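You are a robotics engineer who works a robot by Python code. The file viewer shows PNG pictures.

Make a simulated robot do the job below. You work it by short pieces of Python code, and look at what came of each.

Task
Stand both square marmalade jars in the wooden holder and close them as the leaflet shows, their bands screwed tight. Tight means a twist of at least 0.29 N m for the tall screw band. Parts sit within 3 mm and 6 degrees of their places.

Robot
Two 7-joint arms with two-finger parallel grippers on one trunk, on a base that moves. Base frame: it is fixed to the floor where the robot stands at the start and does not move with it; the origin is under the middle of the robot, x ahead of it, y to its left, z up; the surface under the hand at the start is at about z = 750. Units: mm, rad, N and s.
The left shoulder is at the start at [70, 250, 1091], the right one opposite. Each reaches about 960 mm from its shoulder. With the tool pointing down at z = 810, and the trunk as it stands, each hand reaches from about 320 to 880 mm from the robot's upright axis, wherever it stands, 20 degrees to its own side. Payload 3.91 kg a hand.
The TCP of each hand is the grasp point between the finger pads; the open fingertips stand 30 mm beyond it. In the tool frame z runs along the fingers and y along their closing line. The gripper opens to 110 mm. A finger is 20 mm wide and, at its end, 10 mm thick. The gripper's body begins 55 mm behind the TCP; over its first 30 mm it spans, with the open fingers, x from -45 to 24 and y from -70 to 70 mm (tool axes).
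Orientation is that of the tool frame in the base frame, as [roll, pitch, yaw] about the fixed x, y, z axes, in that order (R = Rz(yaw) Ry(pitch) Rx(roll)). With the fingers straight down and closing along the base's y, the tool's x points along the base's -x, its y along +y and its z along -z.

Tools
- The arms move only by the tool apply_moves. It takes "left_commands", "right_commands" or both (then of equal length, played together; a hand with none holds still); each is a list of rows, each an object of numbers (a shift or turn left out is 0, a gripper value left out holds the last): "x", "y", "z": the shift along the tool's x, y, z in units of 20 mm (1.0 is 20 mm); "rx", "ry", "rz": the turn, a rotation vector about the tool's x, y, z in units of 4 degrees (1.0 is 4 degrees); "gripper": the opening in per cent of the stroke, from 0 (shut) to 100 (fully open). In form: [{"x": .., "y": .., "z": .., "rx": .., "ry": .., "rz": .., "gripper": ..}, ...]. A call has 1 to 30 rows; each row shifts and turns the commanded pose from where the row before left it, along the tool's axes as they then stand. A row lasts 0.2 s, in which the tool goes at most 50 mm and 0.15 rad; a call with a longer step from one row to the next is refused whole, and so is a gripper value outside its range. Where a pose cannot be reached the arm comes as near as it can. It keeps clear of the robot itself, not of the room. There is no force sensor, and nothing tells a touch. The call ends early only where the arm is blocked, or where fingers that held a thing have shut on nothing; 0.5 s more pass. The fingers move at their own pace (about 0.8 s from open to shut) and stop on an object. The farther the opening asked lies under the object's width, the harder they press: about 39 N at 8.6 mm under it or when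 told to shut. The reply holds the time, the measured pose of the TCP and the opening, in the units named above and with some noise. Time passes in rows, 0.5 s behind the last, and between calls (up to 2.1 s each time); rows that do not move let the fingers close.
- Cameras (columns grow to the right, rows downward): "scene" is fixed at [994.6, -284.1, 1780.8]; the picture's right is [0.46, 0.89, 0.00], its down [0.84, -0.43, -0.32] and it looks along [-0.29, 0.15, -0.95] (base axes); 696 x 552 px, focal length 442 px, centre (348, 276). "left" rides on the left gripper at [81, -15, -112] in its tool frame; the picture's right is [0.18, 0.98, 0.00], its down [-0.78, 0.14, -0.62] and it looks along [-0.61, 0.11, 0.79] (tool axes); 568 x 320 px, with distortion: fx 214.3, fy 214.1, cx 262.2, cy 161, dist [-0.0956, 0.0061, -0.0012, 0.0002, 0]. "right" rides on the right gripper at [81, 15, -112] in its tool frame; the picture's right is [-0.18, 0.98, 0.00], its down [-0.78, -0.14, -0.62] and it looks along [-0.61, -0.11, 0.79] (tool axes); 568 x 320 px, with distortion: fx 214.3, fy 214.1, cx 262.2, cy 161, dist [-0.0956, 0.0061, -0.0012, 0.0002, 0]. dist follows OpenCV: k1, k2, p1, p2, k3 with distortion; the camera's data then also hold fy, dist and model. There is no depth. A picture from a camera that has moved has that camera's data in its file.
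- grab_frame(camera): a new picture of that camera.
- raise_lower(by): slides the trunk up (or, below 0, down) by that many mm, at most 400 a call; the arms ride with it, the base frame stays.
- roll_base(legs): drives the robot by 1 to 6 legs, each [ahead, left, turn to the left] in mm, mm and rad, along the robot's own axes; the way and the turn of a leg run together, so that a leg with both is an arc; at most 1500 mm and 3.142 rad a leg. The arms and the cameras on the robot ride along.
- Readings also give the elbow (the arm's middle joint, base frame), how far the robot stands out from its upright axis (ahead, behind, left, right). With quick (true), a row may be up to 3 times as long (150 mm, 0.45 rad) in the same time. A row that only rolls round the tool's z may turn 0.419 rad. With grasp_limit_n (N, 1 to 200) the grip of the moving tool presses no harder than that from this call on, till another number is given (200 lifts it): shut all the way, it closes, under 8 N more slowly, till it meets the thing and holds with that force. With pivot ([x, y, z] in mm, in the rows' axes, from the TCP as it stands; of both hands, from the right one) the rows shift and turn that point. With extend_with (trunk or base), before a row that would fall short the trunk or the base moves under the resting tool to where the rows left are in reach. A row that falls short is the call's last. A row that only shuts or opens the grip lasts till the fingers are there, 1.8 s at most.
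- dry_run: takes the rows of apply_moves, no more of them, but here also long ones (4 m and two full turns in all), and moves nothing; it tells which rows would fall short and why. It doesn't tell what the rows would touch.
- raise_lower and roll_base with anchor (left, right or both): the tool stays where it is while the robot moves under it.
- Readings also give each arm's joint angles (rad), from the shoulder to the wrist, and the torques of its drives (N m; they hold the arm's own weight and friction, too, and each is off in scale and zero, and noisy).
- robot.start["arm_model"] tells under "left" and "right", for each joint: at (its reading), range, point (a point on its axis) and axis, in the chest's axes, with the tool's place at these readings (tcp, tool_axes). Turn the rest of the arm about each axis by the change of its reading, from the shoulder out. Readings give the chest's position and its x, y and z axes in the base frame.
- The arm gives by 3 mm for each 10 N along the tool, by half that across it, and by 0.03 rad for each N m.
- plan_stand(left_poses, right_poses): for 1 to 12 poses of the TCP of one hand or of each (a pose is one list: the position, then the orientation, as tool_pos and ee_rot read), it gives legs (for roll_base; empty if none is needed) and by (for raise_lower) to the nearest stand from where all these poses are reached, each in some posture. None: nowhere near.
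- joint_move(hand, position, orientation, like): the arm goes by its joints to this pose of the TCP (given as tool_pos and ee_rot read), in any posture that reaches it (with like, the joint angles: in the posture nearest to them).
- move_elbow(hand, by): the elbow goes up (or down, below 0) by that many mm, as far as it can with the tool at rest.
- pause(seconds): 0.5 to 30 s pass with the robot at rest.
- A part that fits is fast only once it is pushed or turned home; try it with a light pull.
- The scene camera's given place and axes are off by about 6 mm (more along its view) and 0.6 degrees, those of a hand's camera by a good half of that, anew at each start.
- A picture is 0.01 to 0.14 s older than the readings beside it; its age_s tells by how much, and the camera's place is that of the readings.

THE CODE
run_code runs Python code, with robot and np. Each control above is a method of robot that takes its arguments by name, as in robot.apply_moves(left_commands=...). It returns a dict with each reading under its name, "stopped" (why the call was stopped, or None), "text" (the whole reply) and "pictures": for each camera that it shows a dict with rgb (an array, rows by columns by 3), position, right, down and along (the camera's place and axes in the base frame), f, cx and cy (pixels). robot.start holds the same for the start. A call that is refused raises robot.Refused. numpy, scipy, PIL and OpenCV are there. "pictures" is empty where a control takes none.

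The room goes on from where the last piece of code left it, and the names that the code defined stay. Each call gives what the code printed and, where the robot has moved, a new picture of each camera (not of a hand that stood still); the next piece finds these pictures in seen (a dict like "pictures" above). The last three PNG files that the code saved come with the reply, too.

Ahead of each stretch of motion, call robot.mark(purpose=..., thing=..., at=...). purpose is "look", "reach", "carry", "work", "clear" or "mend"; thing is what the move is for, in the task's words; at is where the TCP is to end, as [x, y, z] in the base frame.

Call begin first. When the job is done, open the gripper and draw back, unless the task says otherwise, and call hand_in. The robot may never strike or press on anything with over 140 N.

Request:
begin()

```text
The code runs in /workdir/runs/start0.
time_s: 0.0
left_tool_pos: [551.9, 172.5, 1007.3]
left_ee_rot: [3.14, -0.001, -3.14]
left_gripper_width: 110.3
left_joint angles: [1.393, 0.635, -1.044, 1.854, 1.541, -2.012, 1.173]
left_joint torques: [21.75, -0.2, 9.97, 1.44, -0.14, -0.04, -0.02]
left_elbow: [399.2, 473.4, 1043.9]
right_tool_pos: [442.3, -235.9, 1066.1]
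right_ee_rot: [-3.14, -0.002, -3.14]
right_gripper_width: 109.8
right_joint angles: [1.548, 0.895, -1.031, 2.145, -1.283, 2.011, -1.831]
right_joint torques: [17.7, 0.25, 7.24, -2.11, 0.01, -0.06, -0.01]
right_elbow: [335.0, -550.8, 1095.6]
trunk travel left (down, up): [-526.0, 414.0]
robot x, y, heading: [2.2, -2.3, -0.003]
stands out: [604.0, 290.0, 556.0, 632.0]
chest position: [4.1, -0.4, 1090.5]
chest axes: [[1.0, 0.0, -0.0038], [0.0, 1.0, 0.0003], [0.0038, -0.0003, 1.0]]
at 0 s; pictures: scene, right, left
```

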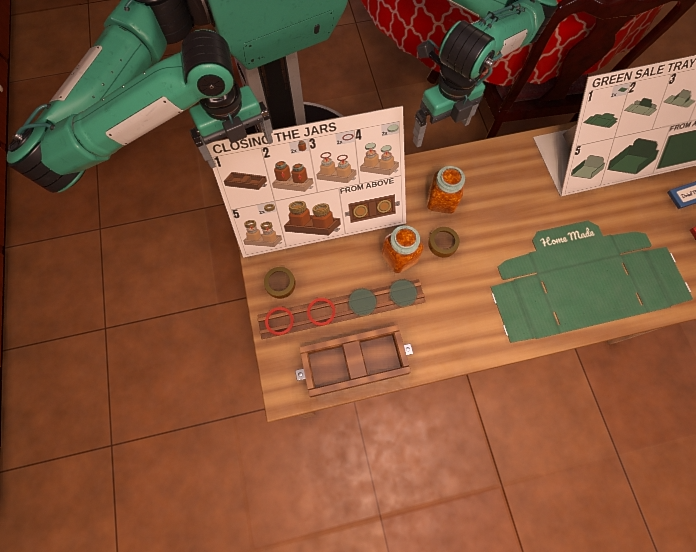

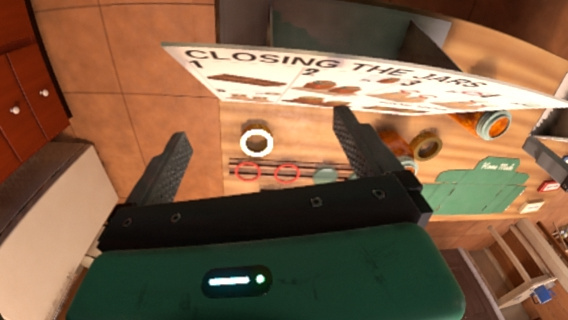

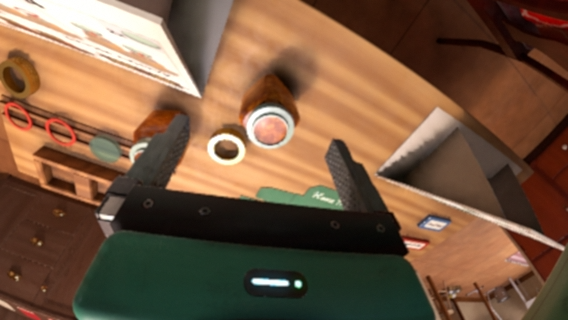

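```python
from PIL import Image
import cv2
P=robot.start['pictures']
for k,v in P.items():
    print(k,{a:(b if a!='rgb' else b.shape) for a,b in v.items()})
def crop(pic,x0,y0,x1,y1,s,name):
    im=Image.fromarray(np.asarray(pic['rgb']).astype('uint8')).crop((x0,y0,x1,y1))
    im=im.resize((int((x1-x0)*s),int((y1-y0)*s)),Image.BICUBIC); im.save(name)
crop(P['scene'],200,100,420,265,6,'a.png')
crop(P['scene'],240,150,490,410,5,'b.png')
print({k:v for k,v in robot.start.items() if k not in('pictures','text')})
```

```text
scene {'position': array([ 994.6, -284.1, 1780.8]), 'right': array([0.4552, 0.8904, 0.    ]), 'down': array([ 0.8432, -0.4311, -0.3213]), 'along': array([-0.2861,  0.1463, -0.947 ]), 'f': 442.0, 'cx': 348.0, 'cy': 276.0, 'age_s': 0.116, 'rgb': (552, 696, 3)}
right {'position': array([ 360.4, -220.6, 1176.4]), 'right': array([ 1.787e-01,  9.839e-01, -1.000e-04]), 'down': array([ 0.7764, -0.141 ,  0.6143]), 'along': array([ 0.6043, -0.1098, -0.7891]), 'f': 214.3, 'cx': 262.2, 'cy': 161.0, 'fy': 214.1, 'dist': array([-0.0956,  0.0061, -0.0012,  0.0002,  0.    ]), 'model': 'radial', 'age_s': 0.031, 'rgb': (320, 568, 3)}
left {'position': array([ 470.1,  158.5, 1118.1]), 'right': array([-0.1783,  0.984 ,  0.001 ]), 'down': array([0.7765, 0.1402, 0.6143]), 'along': array([ 0.6043,  0.1103, -0.7891]), 'f': 214.3, 'cx': 262.2, 'cy': 161.0, 'fy': 214.1, 'dist': array([-0.0956,  0.0061, -0.0012,  0.0002,  0.    ]), 'model': 'radial', 'age_s': 0.034, 'rgb': (320, 568, 3)}
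{'stopped': None, 'time_s': 0.0, 'left_tool_pos': [551.9, 172.5, 1007.3], 'left_ee_rot': [3.14, -0.001, -3.14], 'left_gripper_width': 110.3, 'left_joint angles': [1.393, 0.635, -1.044, 1.854, 1.541, -2.012, 1.173], 'left_joint torques': [21.75, -0.2, 9.97, 1.44, -0.14, -0.04, -0.02], 'left_elbow': [399.2, 473.4, 1043.9], 'right_tool_pos': [442.3, -235.9, 1066.1], 'right_ee_rot': [-3.14, -0.002, -3.14], 'right_gripper_width': 109.8, 'right_joint angles': [1.548, 0.895, -1.031, 2.145, -1.283, 2.011, -1.831], 'right_joint torques': [17.7, 0.25, 7.24, -2.11, 0.01, -0.06, -0.01], 'right_elbow': [335.0, -550.8, 1095.6], 'trunk travel left (down, up)': [-526.0, 414.0], 'robot x, y, heading': [2.2, -2.3, -0.003], 'stands out': [604.0, 290.0, 556.0, 632.0], 'chest position': [4.1, -0.4, 1090.5], 'chest axes': [[1.0, 0.0, -0.0038], [0.0, 1.0, 0.0003], [0.0038, -0.0003, 1.0]], 'arm_model': {'left': {'at': [1.39277, 0.63565, -1.04423, 1.85267, 1.54078, -2.01167, 1.17199], 'range': [[-1.15192, 2.96706], [-0.40143, 2.56563], [-2.56563, 2.56563], [0.03491, 2.51327], [-2.86234, 2.86234], [-2.00713, 2.00713], [-3.00197, 3.00197]], 'point': [[65.8, 174.7, 0.5], [65.8, 250.3, 0.5], [160.9, 321.6, -16.2], [394.7, 473.9, -47.2], [454.5, 382.8, 3.2], [542.2, 173.2, 111.1], [542.6, 173.2, 56.1]], 'axis': [[0.0, -1.0, 0.0003], [0.1732, 0.0003, 0.9849], [-0.7925, -0.5937, 0.1396], [0.1442, -0.4047, -0.903], [-0.3488, 0.8332, -0.4291], [-0.9213, -0.3888, -0.006], [-0.0065, 0.0001, 1.0]], 'slides': [False, False, False, False, False, False, False], 'tcp': [543.5, 173.2, -78.8], 'tool_axes': [[-1.0, -0.0005, -0.0065], [-0.0005, 1.0, -0.0001], [0.0065, -0.0001, -1.0]]}, 'right': {'at': [1.54898, 0.895, -1.03219, 2.14484, -1.28352, 2.00992, -1.83172], 'range': [[-1.15192, 2.96706], [-0.40143, 2.56563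], [-2.56563, 2.56563], [0.03491, 2.51327], [-2.86234, 2.86234], [-2.00713, 2.00713], [-3.00197, 3.00197]], 'point': [[65.8, -174.1, 0.6], [65.8, -249.7, 0.7], [140.9, -343.3, -0.7], [329.5, -551.0, 6.3], [374.7, -454.7, 62.0], [432.7, -234.6, 169.3], [433.0, -234.7, 114.3]], 'axis': [[0.0, -1.0, 0.0003], [-0.018, -0.0003, -0.9998], [0.6254, -0.7803, -0.011], [-0.3847, -0.3206, 0.8656], [0.2304, 0.8747, 0.4264], [-0.9662, 0.2578, -0.0067], [0.0068, -0.0005, -1.0]], 'slides': [False, False, False, False, False, False, False], 'tcp': [434.0, -234.7, -20.7], 'tool_axes': [[-1.0, -0.0001, -0.0068], [-0.0001, 1.0, -0.0005], [0.0068, -0.0005, -1.0]]}}}
at 0 s; pictures: a.png, b.png
```

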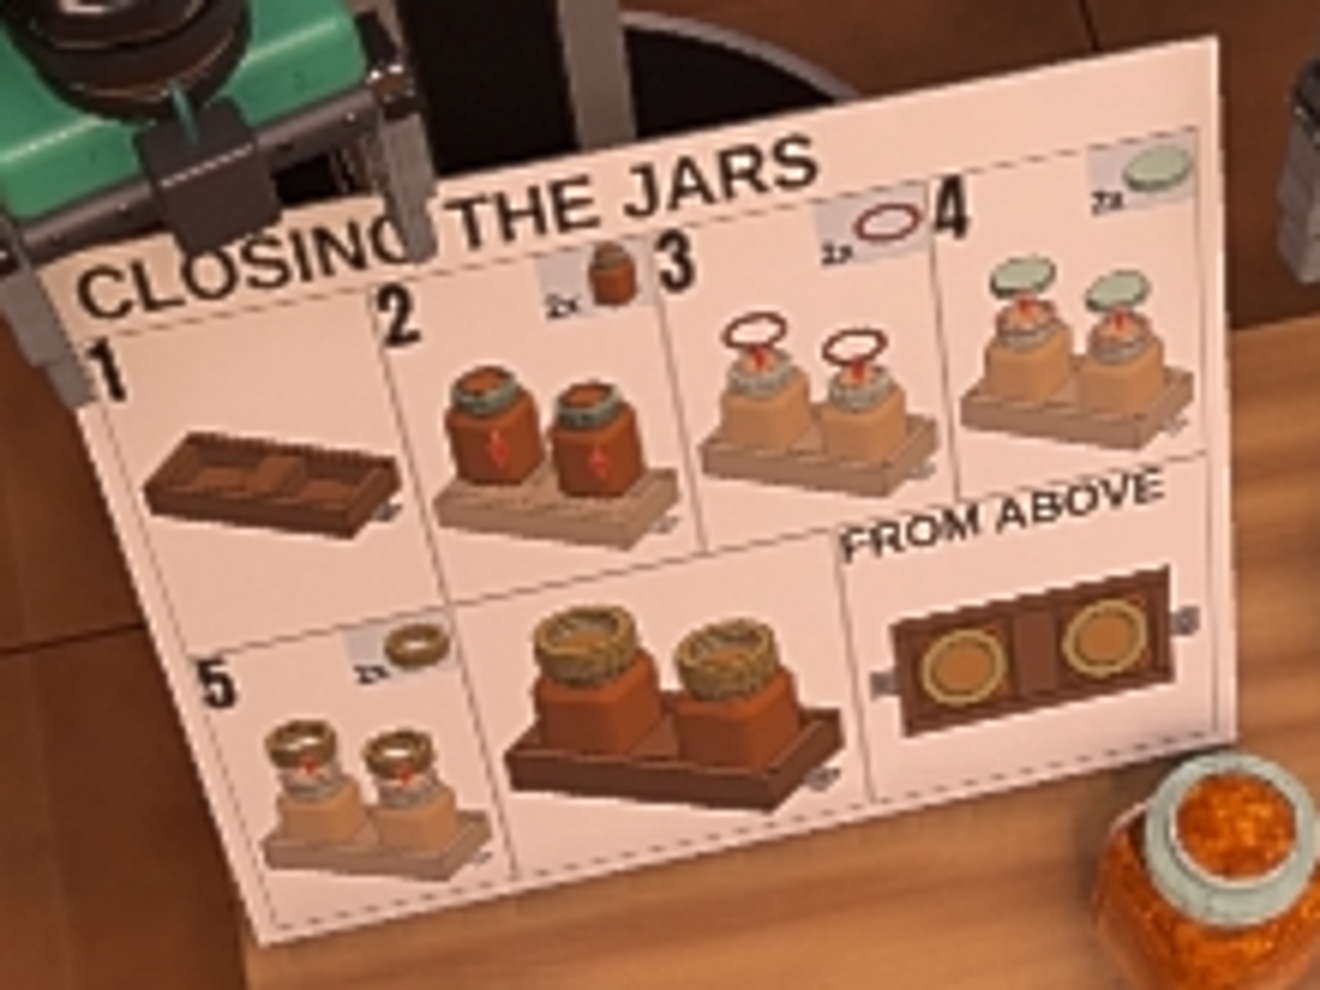

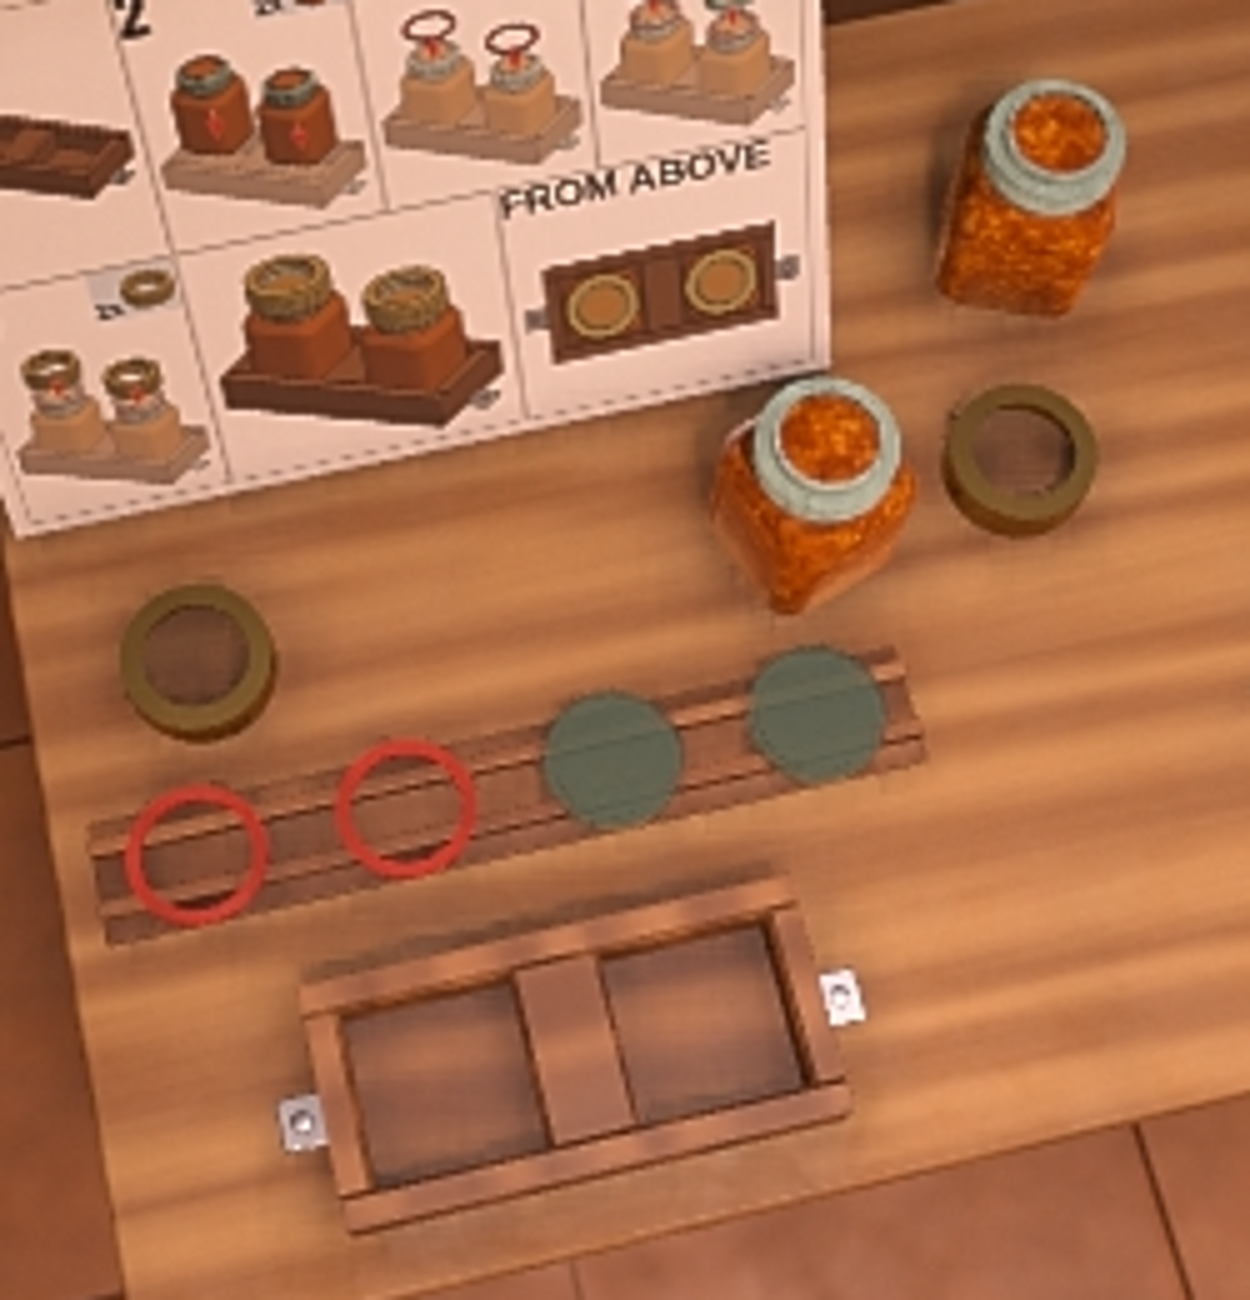

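```python
from scipy.spatial.transform import Rotation as Rot
from scipy.optimize import least_squares
np.set_printoptions(precision=2,suppress=True,linewidth=160)
def camR(p): return np.array([p['right'],p['down'],p['along']],float)
def Kd(p):
    K=np.array([[p['f'],0,p['cx']],[0,p.get('fy',p['f']),p['cy']],[0,0,1.]])
    return K,np.array(p.get('dist',np.zeros(5)),float)
def ray(p,uv):
    K,d=Kd(p)
    n=cv2.undistortPointsIter(np.array(uv,float).reshape(-1,1,2),K,d,None,None,(cv2.TERM_CRITERIA_COUNT|cv2.TERM_CRITERIA_EPS,100,1e-9)).reshape(-1,2)
    r=np.c_[n,np.ones(len(n))]@camR(p)
    r/=np.linalg.norm(r,axis=1)[:,None]
    return r if np.ndim(uv)>1 else r[0]
def onz(p,uv,z):
    r=ray(p,uv); o=np.array(p['position'],float)
    t=(z-o[2])/r[...,2]
    return o+r*t[...,None]
def proj(p,X):
    X=np.array(X,float); c=(X.reshape(-1,3)-p['position'])@camR(p).T
    K,d=Kd(p); x=c[:,0]/c[:,2]; y=c[:,1]/c[:,2]; r2=x*x+y*y
    k=1+d[0]*r2+d[1]*r2**2+d[4]*r2**3
    xd=x*k+2*d[2]*x*y+d[3]*(r2+2*x*x); yd=y*k+d[2]*(r2+2*y*y)+2*d[3]*x*y
    o=np.c_[K[0,0]*xd+K[0,2],K[1,1]*yd+K[1,2]]
    return o if X.ndim>1 else o[0]
def tri(obs):
    A=np.zeros((3,3));b=np.zeros(3)
    for p,uv in obs:
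        r=ray(p,uv);M=np.eye(3)-np.outer(r,r);A+=M;b+=M@p['position']
    X=np.linalg.solve(A,b)
    return X,[np.round(proj(p,X)-uv,1) for p,uv in obs]
def grab(cam,n=6):
    ps=[robot.grab_frame(camera=cam)['pictures'][cam] for i in range(n)]
    p=dict(ps[-1]); p['rgb']=np.mean([q['rgb'].astype(float) for q in ps],0)
    for k in('position','right','down','along'): p[k]=np.mean([q[k] for q in ps],0)
    return p
from PIL import ImageDraw
def view(pic,x0,y0,x1,y1,s,name,curves=[],grid=0,gam=1):
    a=255*(np.clip(np.asarray(pic['rgb'],float),0,255)/255)**gam
    im=Image.fromarray(a.round().astype('uint8')).crop((x0,y0,x1,y1))
    im=im.resize((int((x1-x0)*s),int((y1-y0)*s)),Image.BICUBIC)
    d=ImageDraw.Draw(im)
    T=lambda uv:((uv[0]-x0+.5)*s,(uv[1]-y0+.5)*s)
    if grid:
        for x in range(-(-x0//grid)*grid,x1,grid):
            u=T((x,0))[0]; d.line([(u,0),(u,8)],fill=(0,255,255)); d.text((u+2,8),str(x),fill=(0,255,255))
            for y in range(-(-y0//grid)*grid,y1,grid):
                u,v=T((x,y)); d.line([(u-2,v),(u+2,v)],fill=(0,255,255));d.line([(u,v-2),(u,v+2)],fill=(0,255,255))
        for y in range(-(-y0//grid)*grid,y1,grid):
            v=T((0,y))[1]; d.line([(0,v),(8,v)],fill=(0,255,255)); d.text((10,v-4),str(y),fill=(0,255,255))
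    for c in curves:
        uv=proj(pic,np.array(c).reshape(-1,3))
        if len(uv)==1:
            u,v=T(uv[0]); d.ellipse([u-3,v-3,u+3,v+3],outline=(0,255,0))
        else: d.line([T(q) for q in uv],fill=(0,255,0))
    im.save(name)
S0=grab('scene',10);L0=grab('left');R0=grab('right')
view(S0,370,155,480,285,10,'a.png',grid=10)
view(S0,250,260,430,405,7,'b.png',grid=10)
view(L0,0,40,320,220,4,'c.png',grid=20)
```

```text
at 0 s; pictures: a.png, b.png, c.png
```

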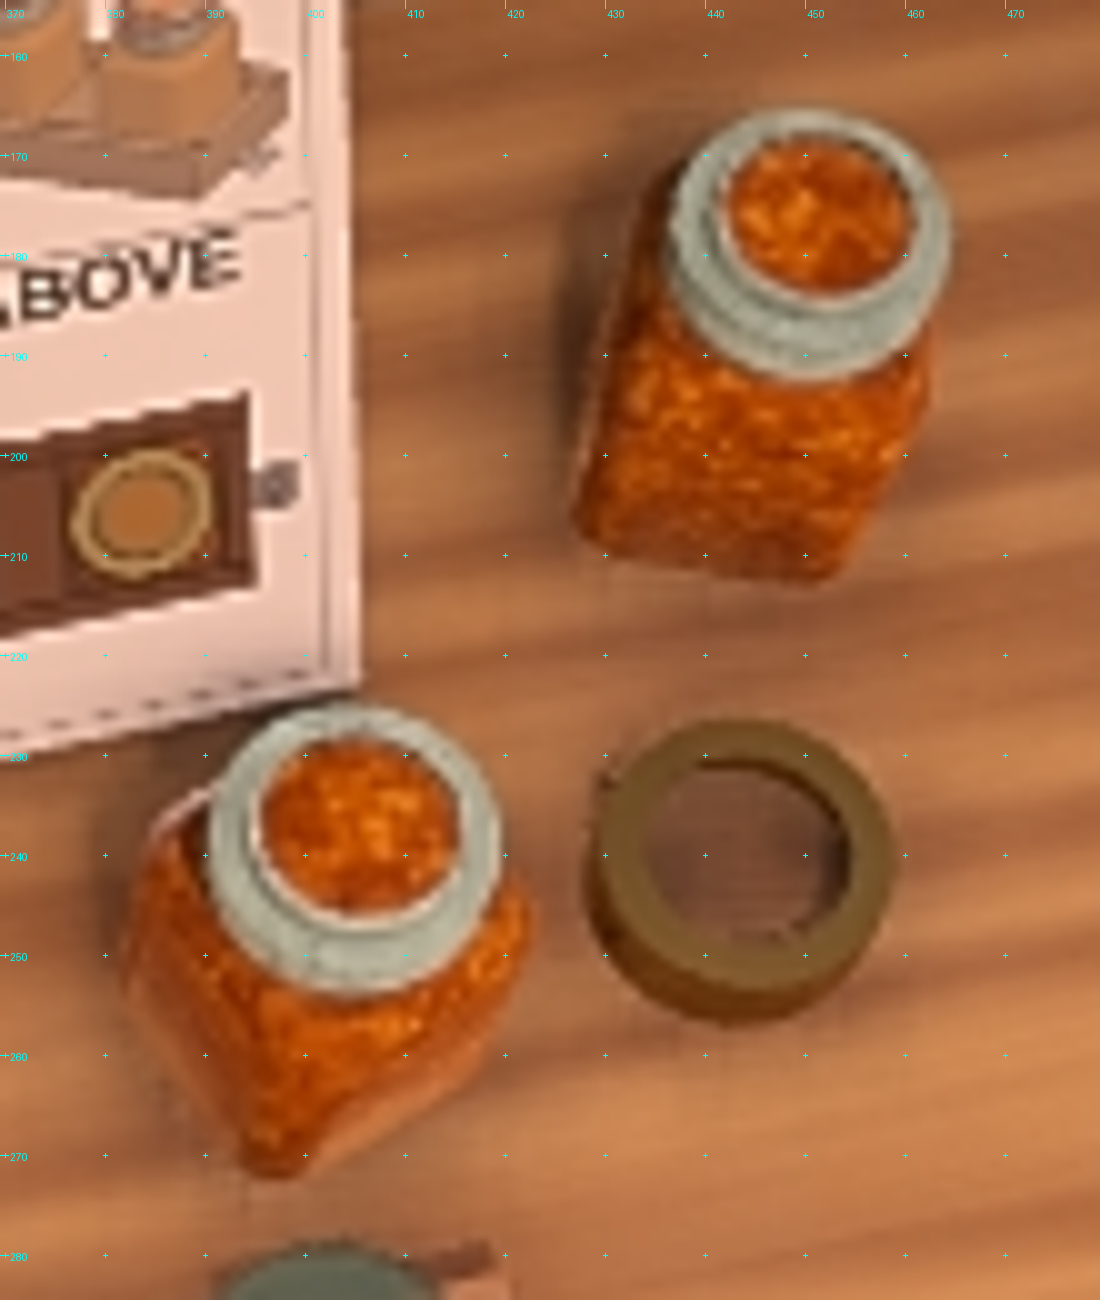

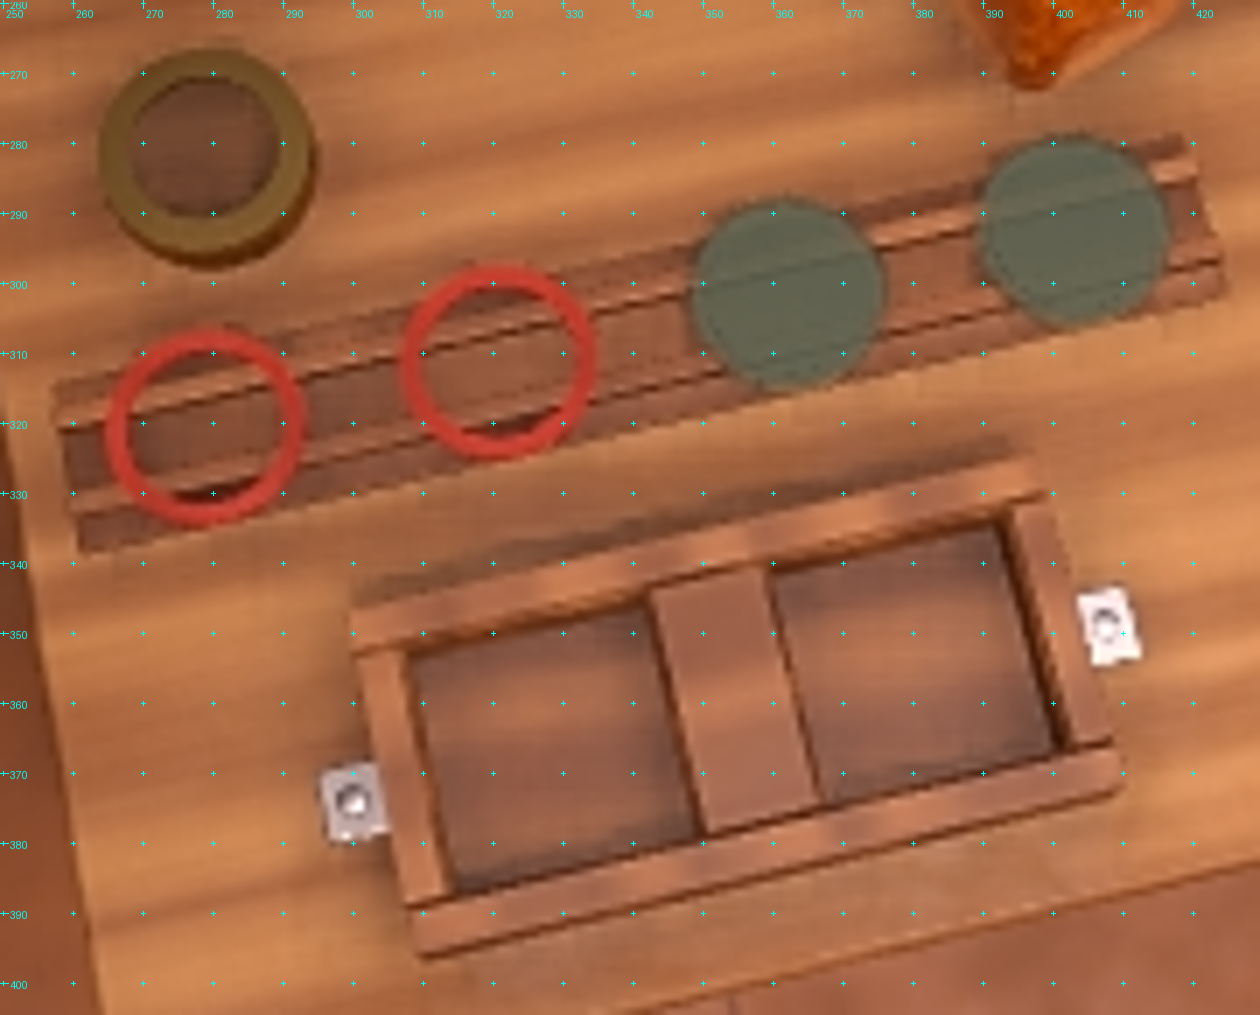

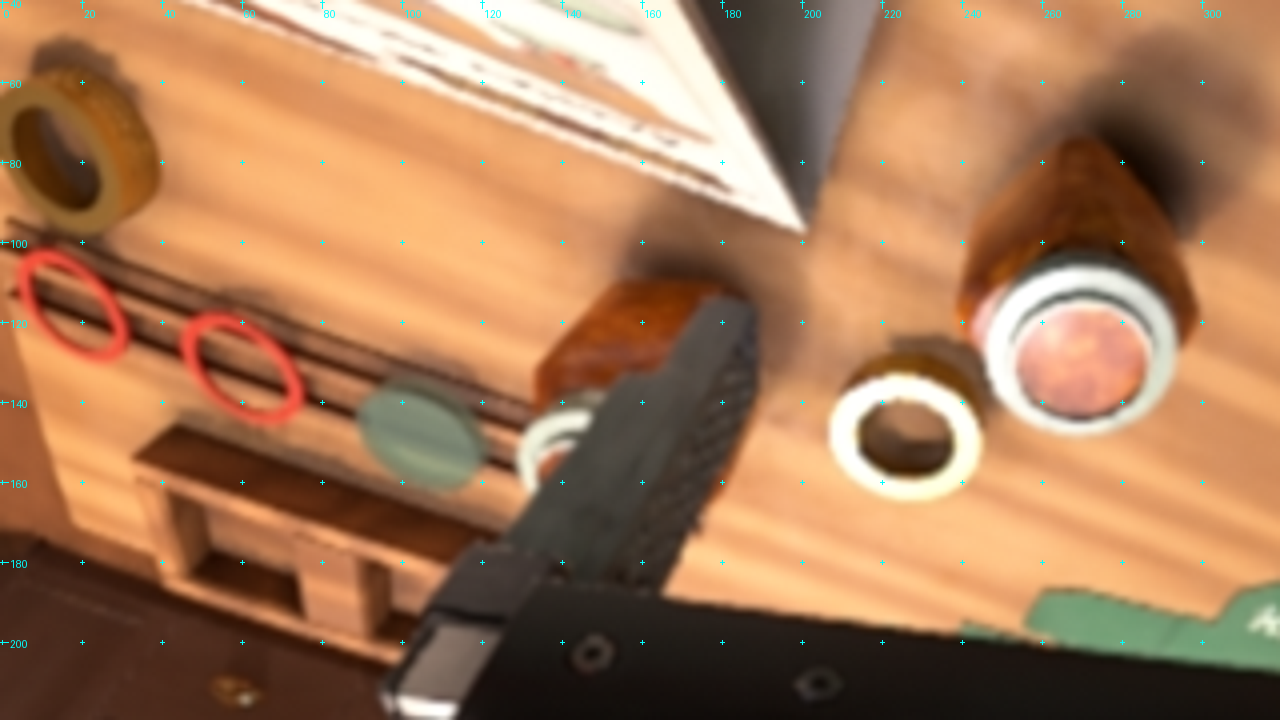

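```python
view(R0,200,90,380,200,7,'a.png',grid=10)
view(R0,370,80,530,200,8,'b.png',grid=10)
view(L0,190,50,320,180,9,'c.png',grid=10)
```

```text
at 0 s; pictures: a.png, b.png, c.png
```

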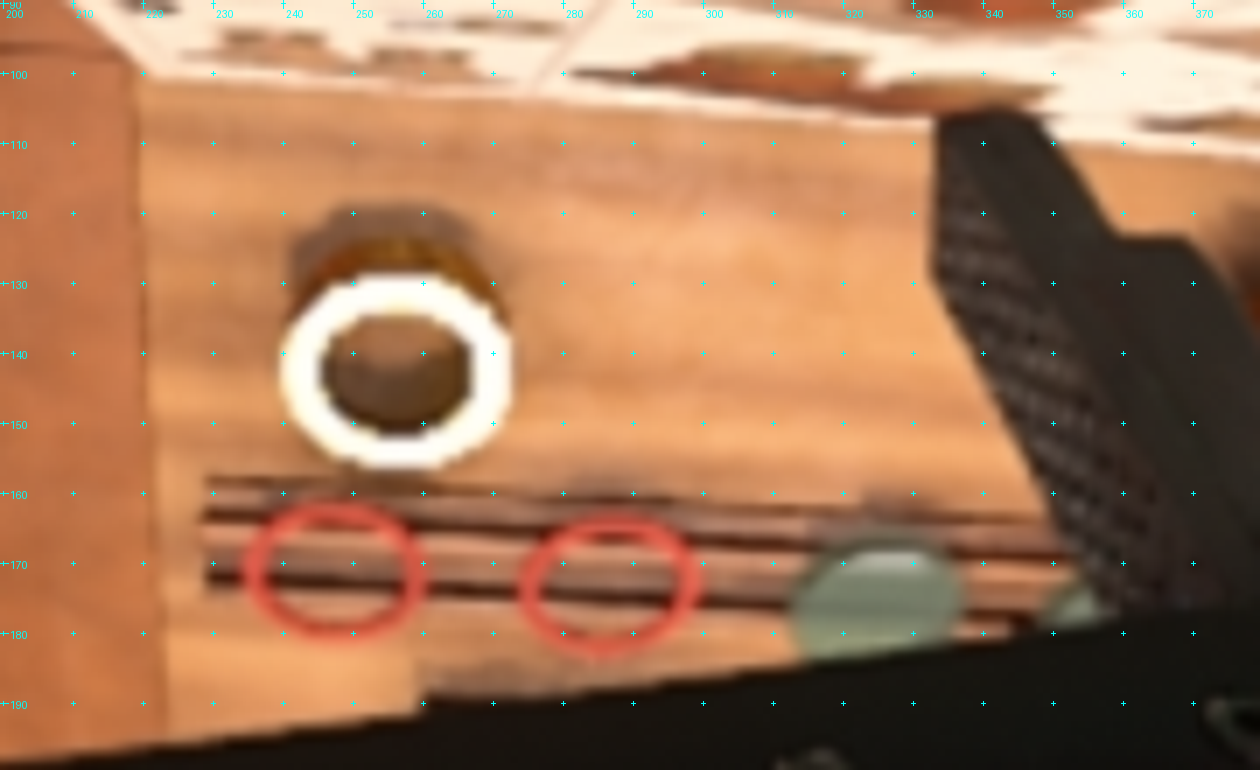

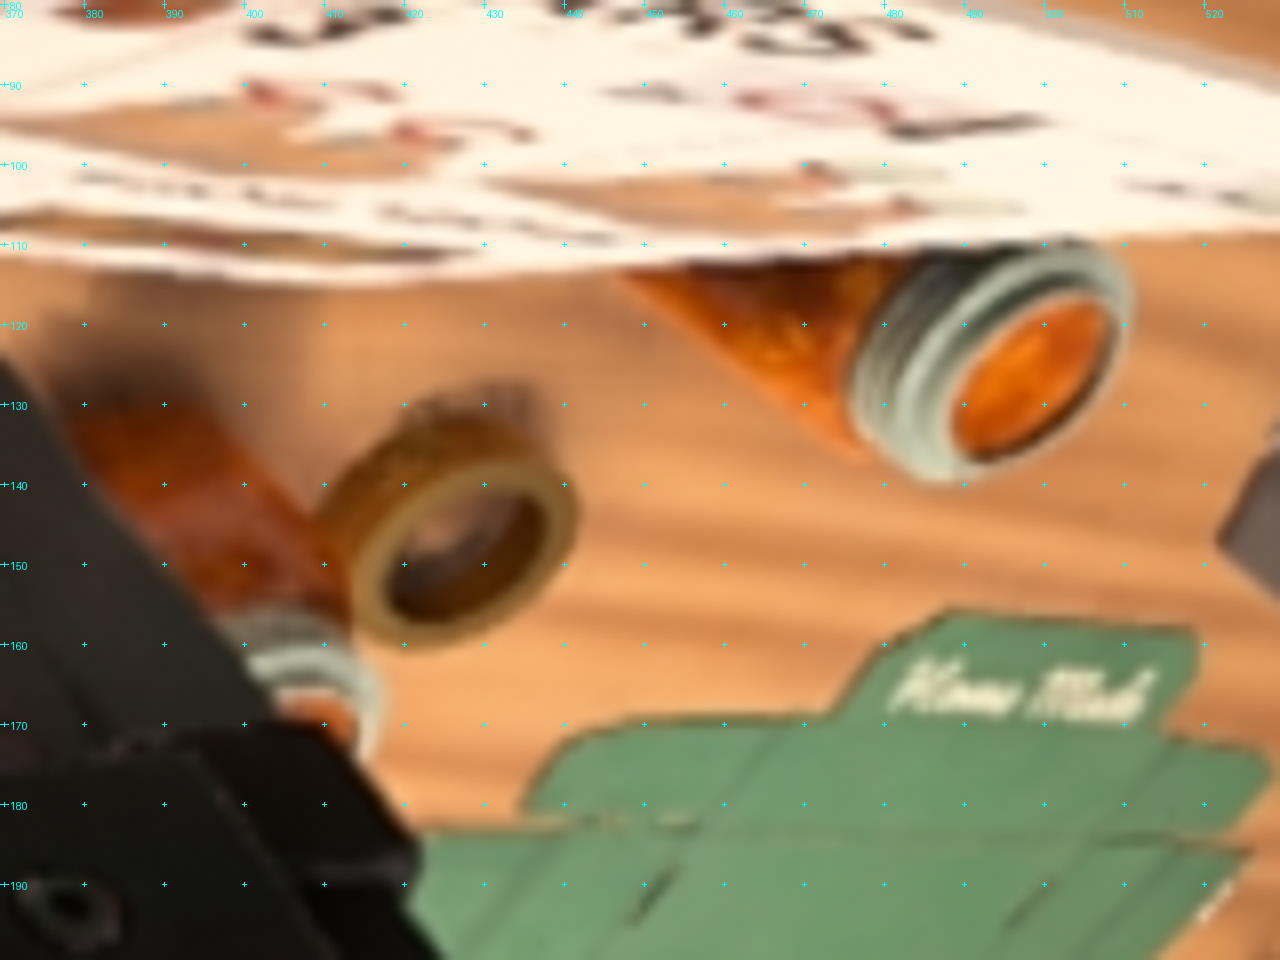

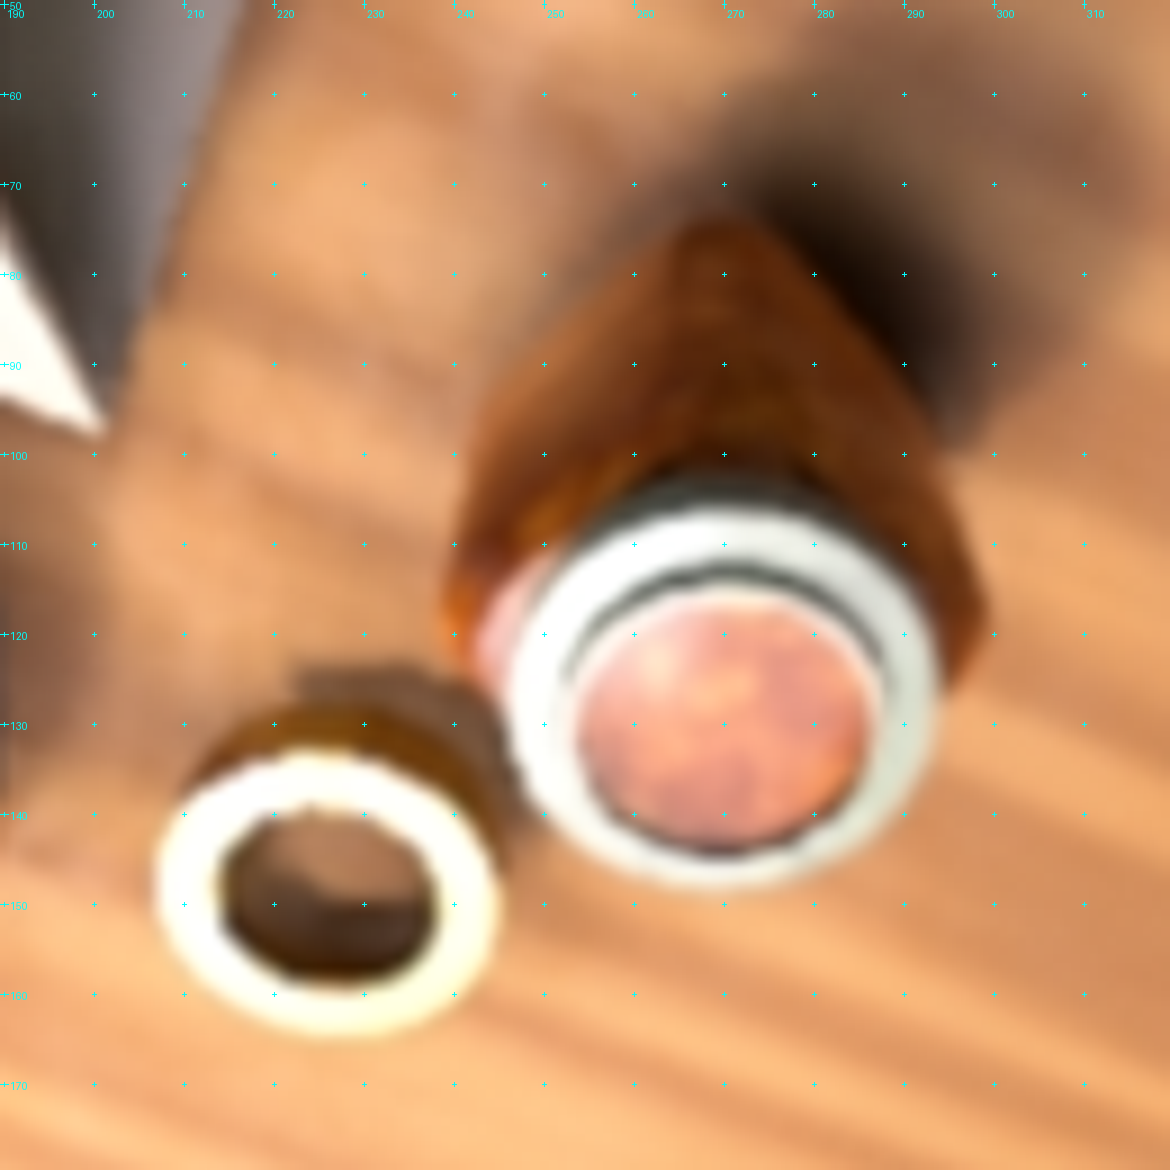

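```python
pts={
'bandA':[(S0,(278.6,280.4)),(R0,(256.2,142.6)),(L0,(13.5,78.8))],
'bandB':[(S0,(444,239.7)),(R0,(427.6,148.6)),(L0,(226,149))],
'ring1':[(S0,(278.7,320.4)),(R0,(247.5,171)),(L0,(17.8,115.7))],
'ring2':[(S0,(320.7,311.1)),(R0,(286.6,173)),(L0,(60,131.4))],
'lid1':[(S0,(362,301.4)),(R0,(324.5,176)),(L0,(104.6,148.3))],
'jarB':[(S0,(451.1,176.2)),(R0,(498.3,126.3)),(L0,(270,130.3))],
'leafBR':[(S0,(405.5,223)),(L0,(201.5,98)),(R0,(412,115))],
'leafBL':[(S0,(243.2,257)),(R0,(221,100.5))],
'leafTL':[(S0,(205,142)),(R0,(162,43))],
'leafTR':[(S0,(402.5,106)),(R0,(568,108))],
'holdA':[(S0,(299.6,346.5)),(L0,(32.7,154))],
}
for k,o in pts.items():
    X,e=tri(o); print(k,X,e, tri(o[1:])[0] if len(o)>2 else '')
for k,uv,z in [('jarA',(405.2,237.3),850),('lid2',(402.6,292.3),765),('h0',(299.6,346.5),780),('h1',(397,324.5),780),('h2',(409.6,372.3),780),('h3',(309.3,396),780),
 ('p0',(307,352.3),780),('p1',(342,344.3),780),('p2',(350,378.7),780),('p3',(314,387.5),780),('q0',(359,340),780),('q1',(393.5,331.7),780),('q2',(402,366.3),780),('q3',(367,374.7),780),
 ('tab',(267,421),750),('tab',(696,320),750),('tab',(241,256),750),('tab',(410,155),750),('jB',(427,209),750),('jB',(453,212.5),750),('jA',(396,273),750),('jA',(416,262),750),('jA',(382,252),750)]:
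    print(k,onz(S0,uv,z))
```

```text
bandA [ 624.65 -281.29  767.18] [array([0.6, 0.8]), array([0.5, 1.9]), array([-0.9, -3.5])] [ 627.81 -283.15  763.15]
bandB [713.5  130.19 769.01] [array([ 0.9, -0.1]), array([0. , 1.9]), array([-0.3, -3. ])] [715.63 131.93 767.12]
ring1 [ 712.12 -321.69  757.84] [array([0.7, 0.8]), array([0.6, 1.7]), array([-0.9, -3. ])] [ 716.46 -324.19  753.37]
ring2 [ 736.61 -223.28  758.64] [array([0.7, 0.5]), array([0.4, 1.7]), array([-0.5, -2.9])] [ 739.9  -224.14  755.56]
lid1 [ 760.93 -125.7   763.18] [array([0.5, 0.5]), array([0.5, 1.6]), array([-0.4, -2.7])] [ 764.26 -126.07  760.22]
jarB [605.95 193.18 861.37] [array([ 1.2, -0.2]), array([-0.2,  2.3]), array([-0.6, -4.4])] [608.23 196.16 859.03]
leafBR [623.37  76.12 750.18] [array([ 1.6, -0.4]), array([-0.6, -3.8]), array([-1.1,  2.2])] [624.56  78.59 749.6 ]
leafBL [ 516.42 -336.44  744.42] [array([-0.4,  0. ]), array([ 0.5, -0. ])] 
leafTL [ 369.95 -294.43 1010.87] [array([-0.2, -0. ]), array([0.5, 0.1])] 
leafTR [ 477.8   108.85 1007.84] [array([-0.4,  1.7]), array([ 3.4, -0.8])] 
holdA [ 796.19 -301.63  783.49] [array([1.5, 0.6]), array([-1.6, -1. ])] 
jarA [689.67  19.06 850.  ]
lid2 [784.02 -29.43 765.  ]
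h0 [ 792.63 -304.11  780.  ]
h1 [848.78 -82.66 780.  ]
h2 [ 956.27 -110.44  780.  ]
h3 [ 900.7  -331.23  780.  ]
p0 [ 812.14 -294.79  780.  ]
p1 [ 831.94 -216.22  780.  ]
p2 [ 908.28 -234.96  780.  ]
p3 [ 889.07 -314.22  780.  ]
q0 [ 840.8  -177.29  780.  ]
q1 [859.82 -97.99 780.  ]
q2 [ 937.06 -119.04  780.  ]
q3 [ 917.74 -197.35  780.  ]
tab [ 903.6  -439.15  750.  ]
tab [1159.1  562.9  750. ]
tab [ 514.33 -339.09  750.  ]
tab [450.93 182.93 750.  ]
jB [612.99 141.39 750.  ]
jB [652.35 196.21 750.  ]
jA [730.15 -15.8  750.  ]
jA [727.47  42.63 750.  ]
jA [665.4  -19.95 750.  ]
at 0 s; pictures: none, as the robot has not moved
```

```python
view(S0,150,0,560,200,3.2,'a.png',grid=20,gam=0.6)
view(R0,0,0,568,320,2.3,'b.png',grid=40,gam=0.7)
view(L0,0,0,568,320,2.3,'c.png',grid=40,gam=0.6)
def pose(x,y,z,yaw): return [x,y,z,np.pi,0,np.pi+np.radians(yaw)]
try:
    r=robot.plan_stand(right_poses=[pose(860,-265,850,-14),pose(889,-148,850,-14),pose(889,-148,930,-14),pose(712,-322,785,76),pose(784,-29,785,76),pose(625,-281,785,-14)],left_poses=[pose(606,193,830,-35),pose(690,19,830,0),pose(889,-148,930,-14),pose(889,-148,830,-14),pose(713,130,785,0)])
    print(r['text'])
    r=robot.plan_stand(right_poses=[pose(860,-265,850,-14),pose(889,-148,850,-14),pose(889,-148,930,-14),pose(712,-322,785,76),pose(784,-29,785,76),pose(625,-281,785,-14),pose(606,193,830,-35),pose(690,19,830,0),pose(713,130,785,0)])
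    print(r['text'])
except Exception as e: print(e)
for uv in [(304,102),(325,105),(343,114)]:
    print([onz(S0,uv,z) for z in (200,300)])
```

```text
legs: [[450.0, 75.0, 0.0], [0.0, 0.0, -0.262]]
by: 200.0
legs: [[225.0, 75.0, 0.0]]
by: 0.0
[array([-283.41,  153.95,  200.  ]), array([-202.57,  126.24,  300.  ])]
[array([-227.47,  228.46,  200.  ]), array([-150.16,  196.03,  300.  ])]
[array([-149.76,  276.8 ,  200.  ]), array([-77.37, 241.32, 300.  ])]
at 0 s; pictures: scene, a.png, b.png, c.png
```

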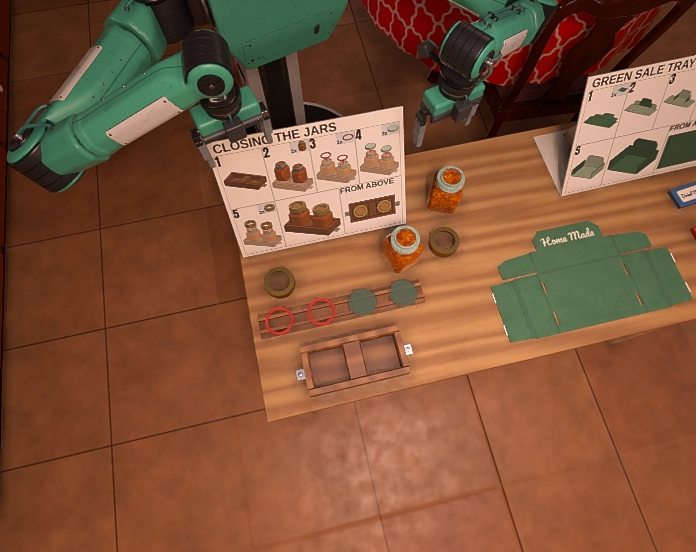

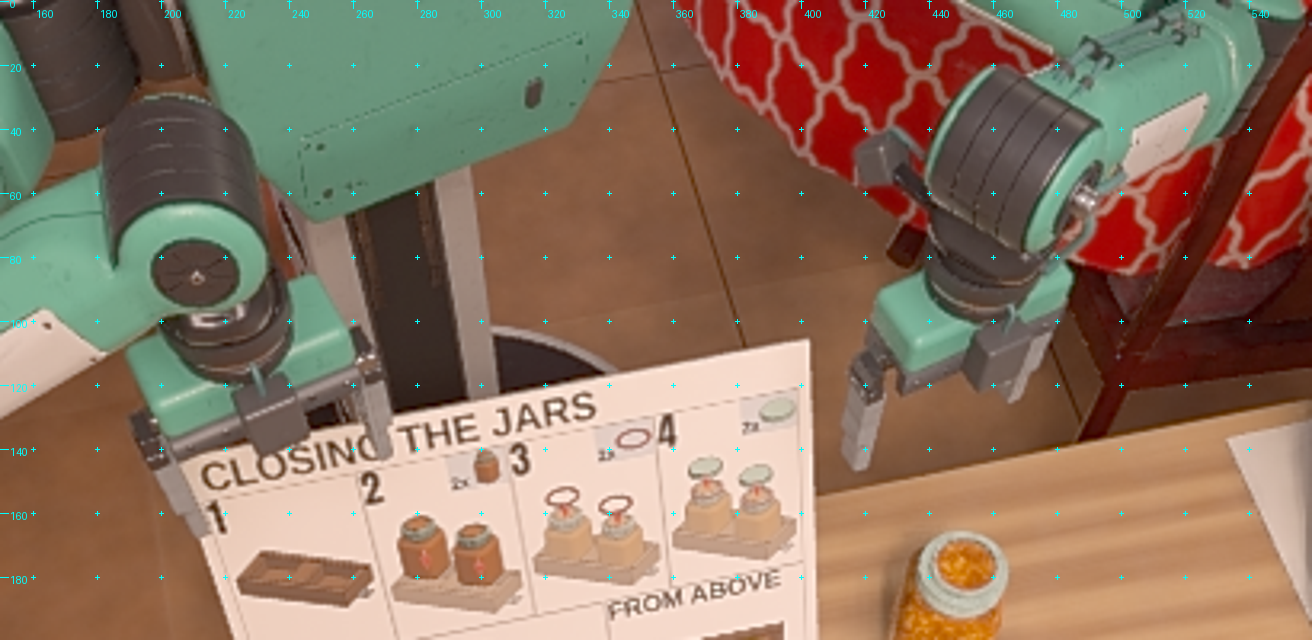

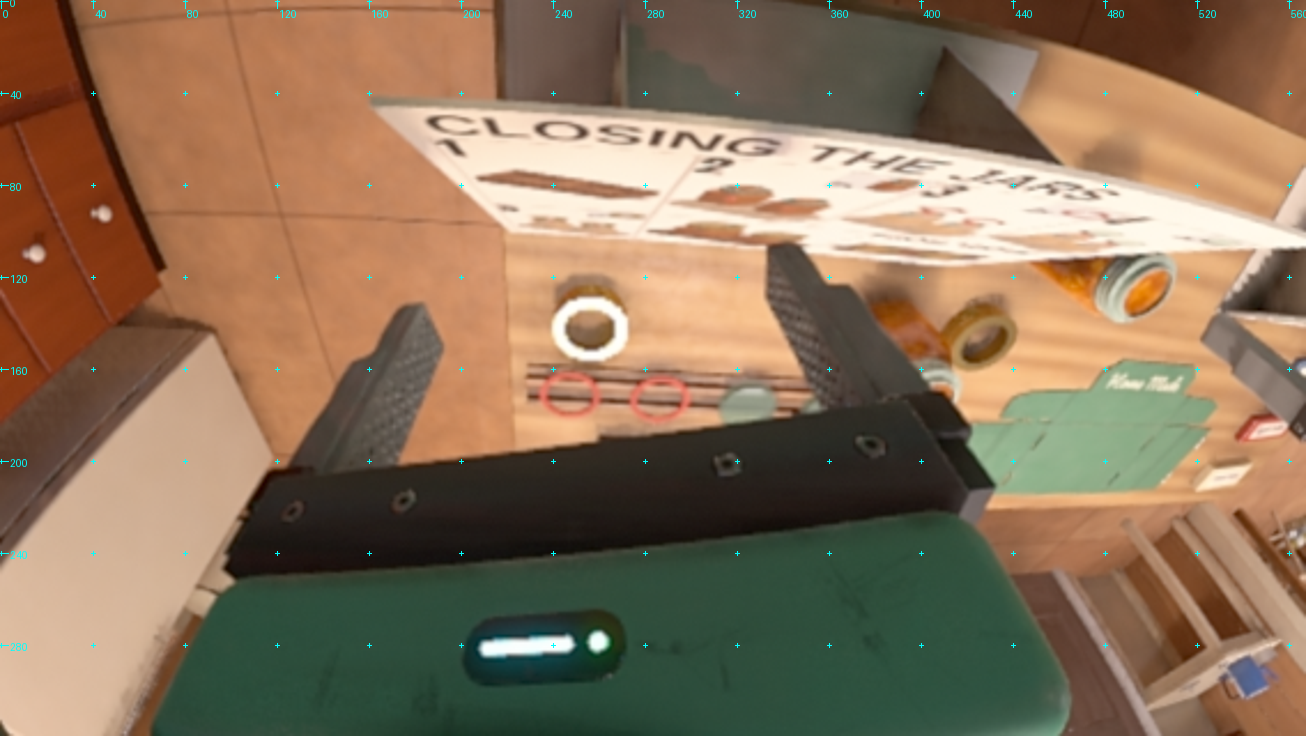

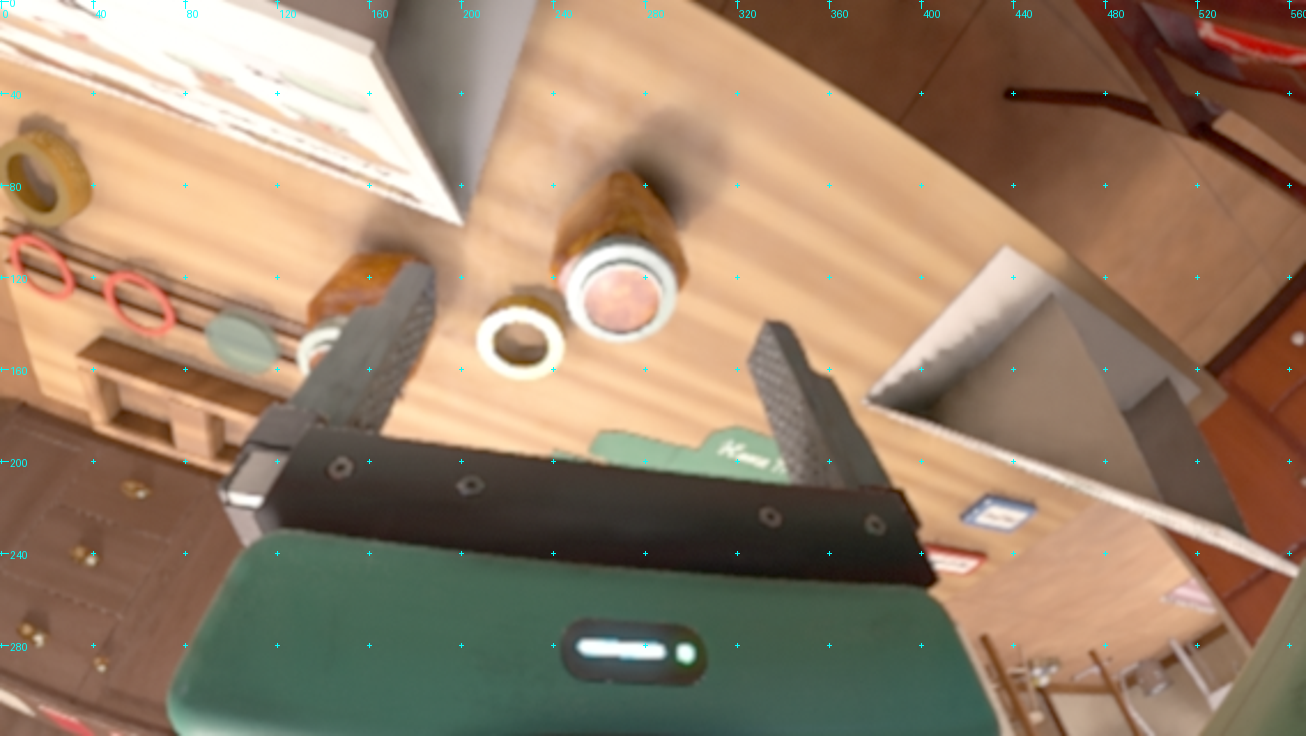

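```python
view(S0,540,280,696,380,8,'a.png',grid=10,gam=0.7)
view(S0,150,100,350,450,3.5,'b.png',grid=20,gam=0.6)
ang=np.radians(-14.2); nn=np.array([np.cos(ang),np.sin(ang),0]); tt=np.array([-np.sin(ang),np.cos(ang),0])
nt=lambda X:np.array([np.dot(X,nn),np.dot(X,tt),X[2]])
for uv in [(608,343),(615,345),(680,328)]:
    print([nt(onz(S0,uv,z)) for z in (0,100,300)])
print('table left corner',nt(onz(L0,(533,172),750)),nt(onz(L0,(545,280),750)), nt(onz(L0,(300,0),750)))
print('chair foot',nt(onz(L0,(437,41),0)), tri([(L0,(437,41)),(S0,(432,80))]))
for uv in [(250,68),(330,38),(300,50),(305,122),(560,0)]:
    print(uv,[onz(S0,uv,z) for z in (300,600,900,1000)])
AM=robot.start['arm_model']
def fk(side,q):
    m=AM[side]; R=np.eye(3); t=np.zeros(3); pts=[];axs=[]
    for i in range(7):
        p=np.array(m['point'][i]);a=np.array(m['axis'][i]);a=a/np.linalg.norm(a)
        pts.append(R@p+t);axs.append(R@a)
        Ri=Rot.from_rotvec(a*(q[i]-m['at'][i])).as_matrix()
        t=R@(p-Ri@p)+t; R=R@Ri
    return R@np.array(m['tcp'])+t, R@np.array(m['tool_axes']).T, np.array(pts),np.array(axs)
for s in('left','right'):
    p=np.array(AM[s]['point']);print(np.linalg.norm(p[3]-p[1]),np.linalg.norm(p[5]-p[3]),np.linalg.norm(p[5]-AM[s]['tcp']))
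    q=np.array(AM[s]['at']);
    for e in (0.035,0.3,0.6,1.0):
        q[3]=e;pp=fk(s,q)[2];print(e,np.linalg.norm(pp[5]-pp[1]))
```

```text
[array([ 958.42, 1065.08,    0.  ]), array([ 962.66, 1003.5 ,  100.  ]), array([971.13, 880.35, 300.  ])]
[array([ 972.29, 1089.34,    0.  ]), array([ 975.75, 1026.41,  100.  ]), array([982.67, 900.53, 300.  ])]
[array([ 966.58, 1377.33,    0.  ]), array([ 970.36, 1298.22,  100.  ]), array([ 977.92, 1140.  ,  300.  ])]
table left corner [ 393.77 1115.64  750.  ] [ 850.53 2941.44  750.  ] [390.19 316.45 750.  ]
chair foot [ 161.08 1109.47    0.  ] (array([ 470.73,  187.55, 1058.23]), [array([-62.6,  -7.3]), array([ 4.8, -6.1])])
(250, 68) [array([-463.92,   -1.73,  300.  ]), array([-168.43,  -58.93,  600.  ]), array([ 127.05, -116.14,  900.  ]), array([ 225.55, -135.21, 1000.  ])]
(330, 38) [array([-456.88,  370.54,  300.  ]), array([-162.82,  237.91,  600.  ]), array([131.24, 105.29, 900.  ]), array([ 229.26,   61.08, 1000.  ])]
(300, 50) [array([-455.85,  226.77,  300.  ]), array([-162.  ,  123.27,  600.  ]), array([131.85,  19.77, 900.  ]), array([ 229.8 ,  -14.73, 1000.  ])]
(305, 122) [array([-112.24,   88.08,  300.  ]), array([112.  ,  12.68, 600.  ]), array([336.24, -62.72, 900.  ]), array([ 410.98,  -87.86, 1000.  ])]
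(560, 0) [array([-184.48, 1387.55,  300.  ]), array([  54.4 , 1048.88,  600.  ]), array([293.27, 710.22, 900.  ]), array([ 372.89,  597.33, 1000.  ])]
400.55893449029446 370.45327640608065 189.90444965824258
0.035 770.555856514897
0.3 767.3134585744275
0.6 747.4473887580289
1.0 695.0254135008564
400.4381849923905 370.5781968761789 190.00447363154373
0.035 770.5576055023514
0.3 767.3243487669815
0.6 747.4679751475468
1.0 695.0574209591921
at 0 s; pictures: a.png, b.png
```

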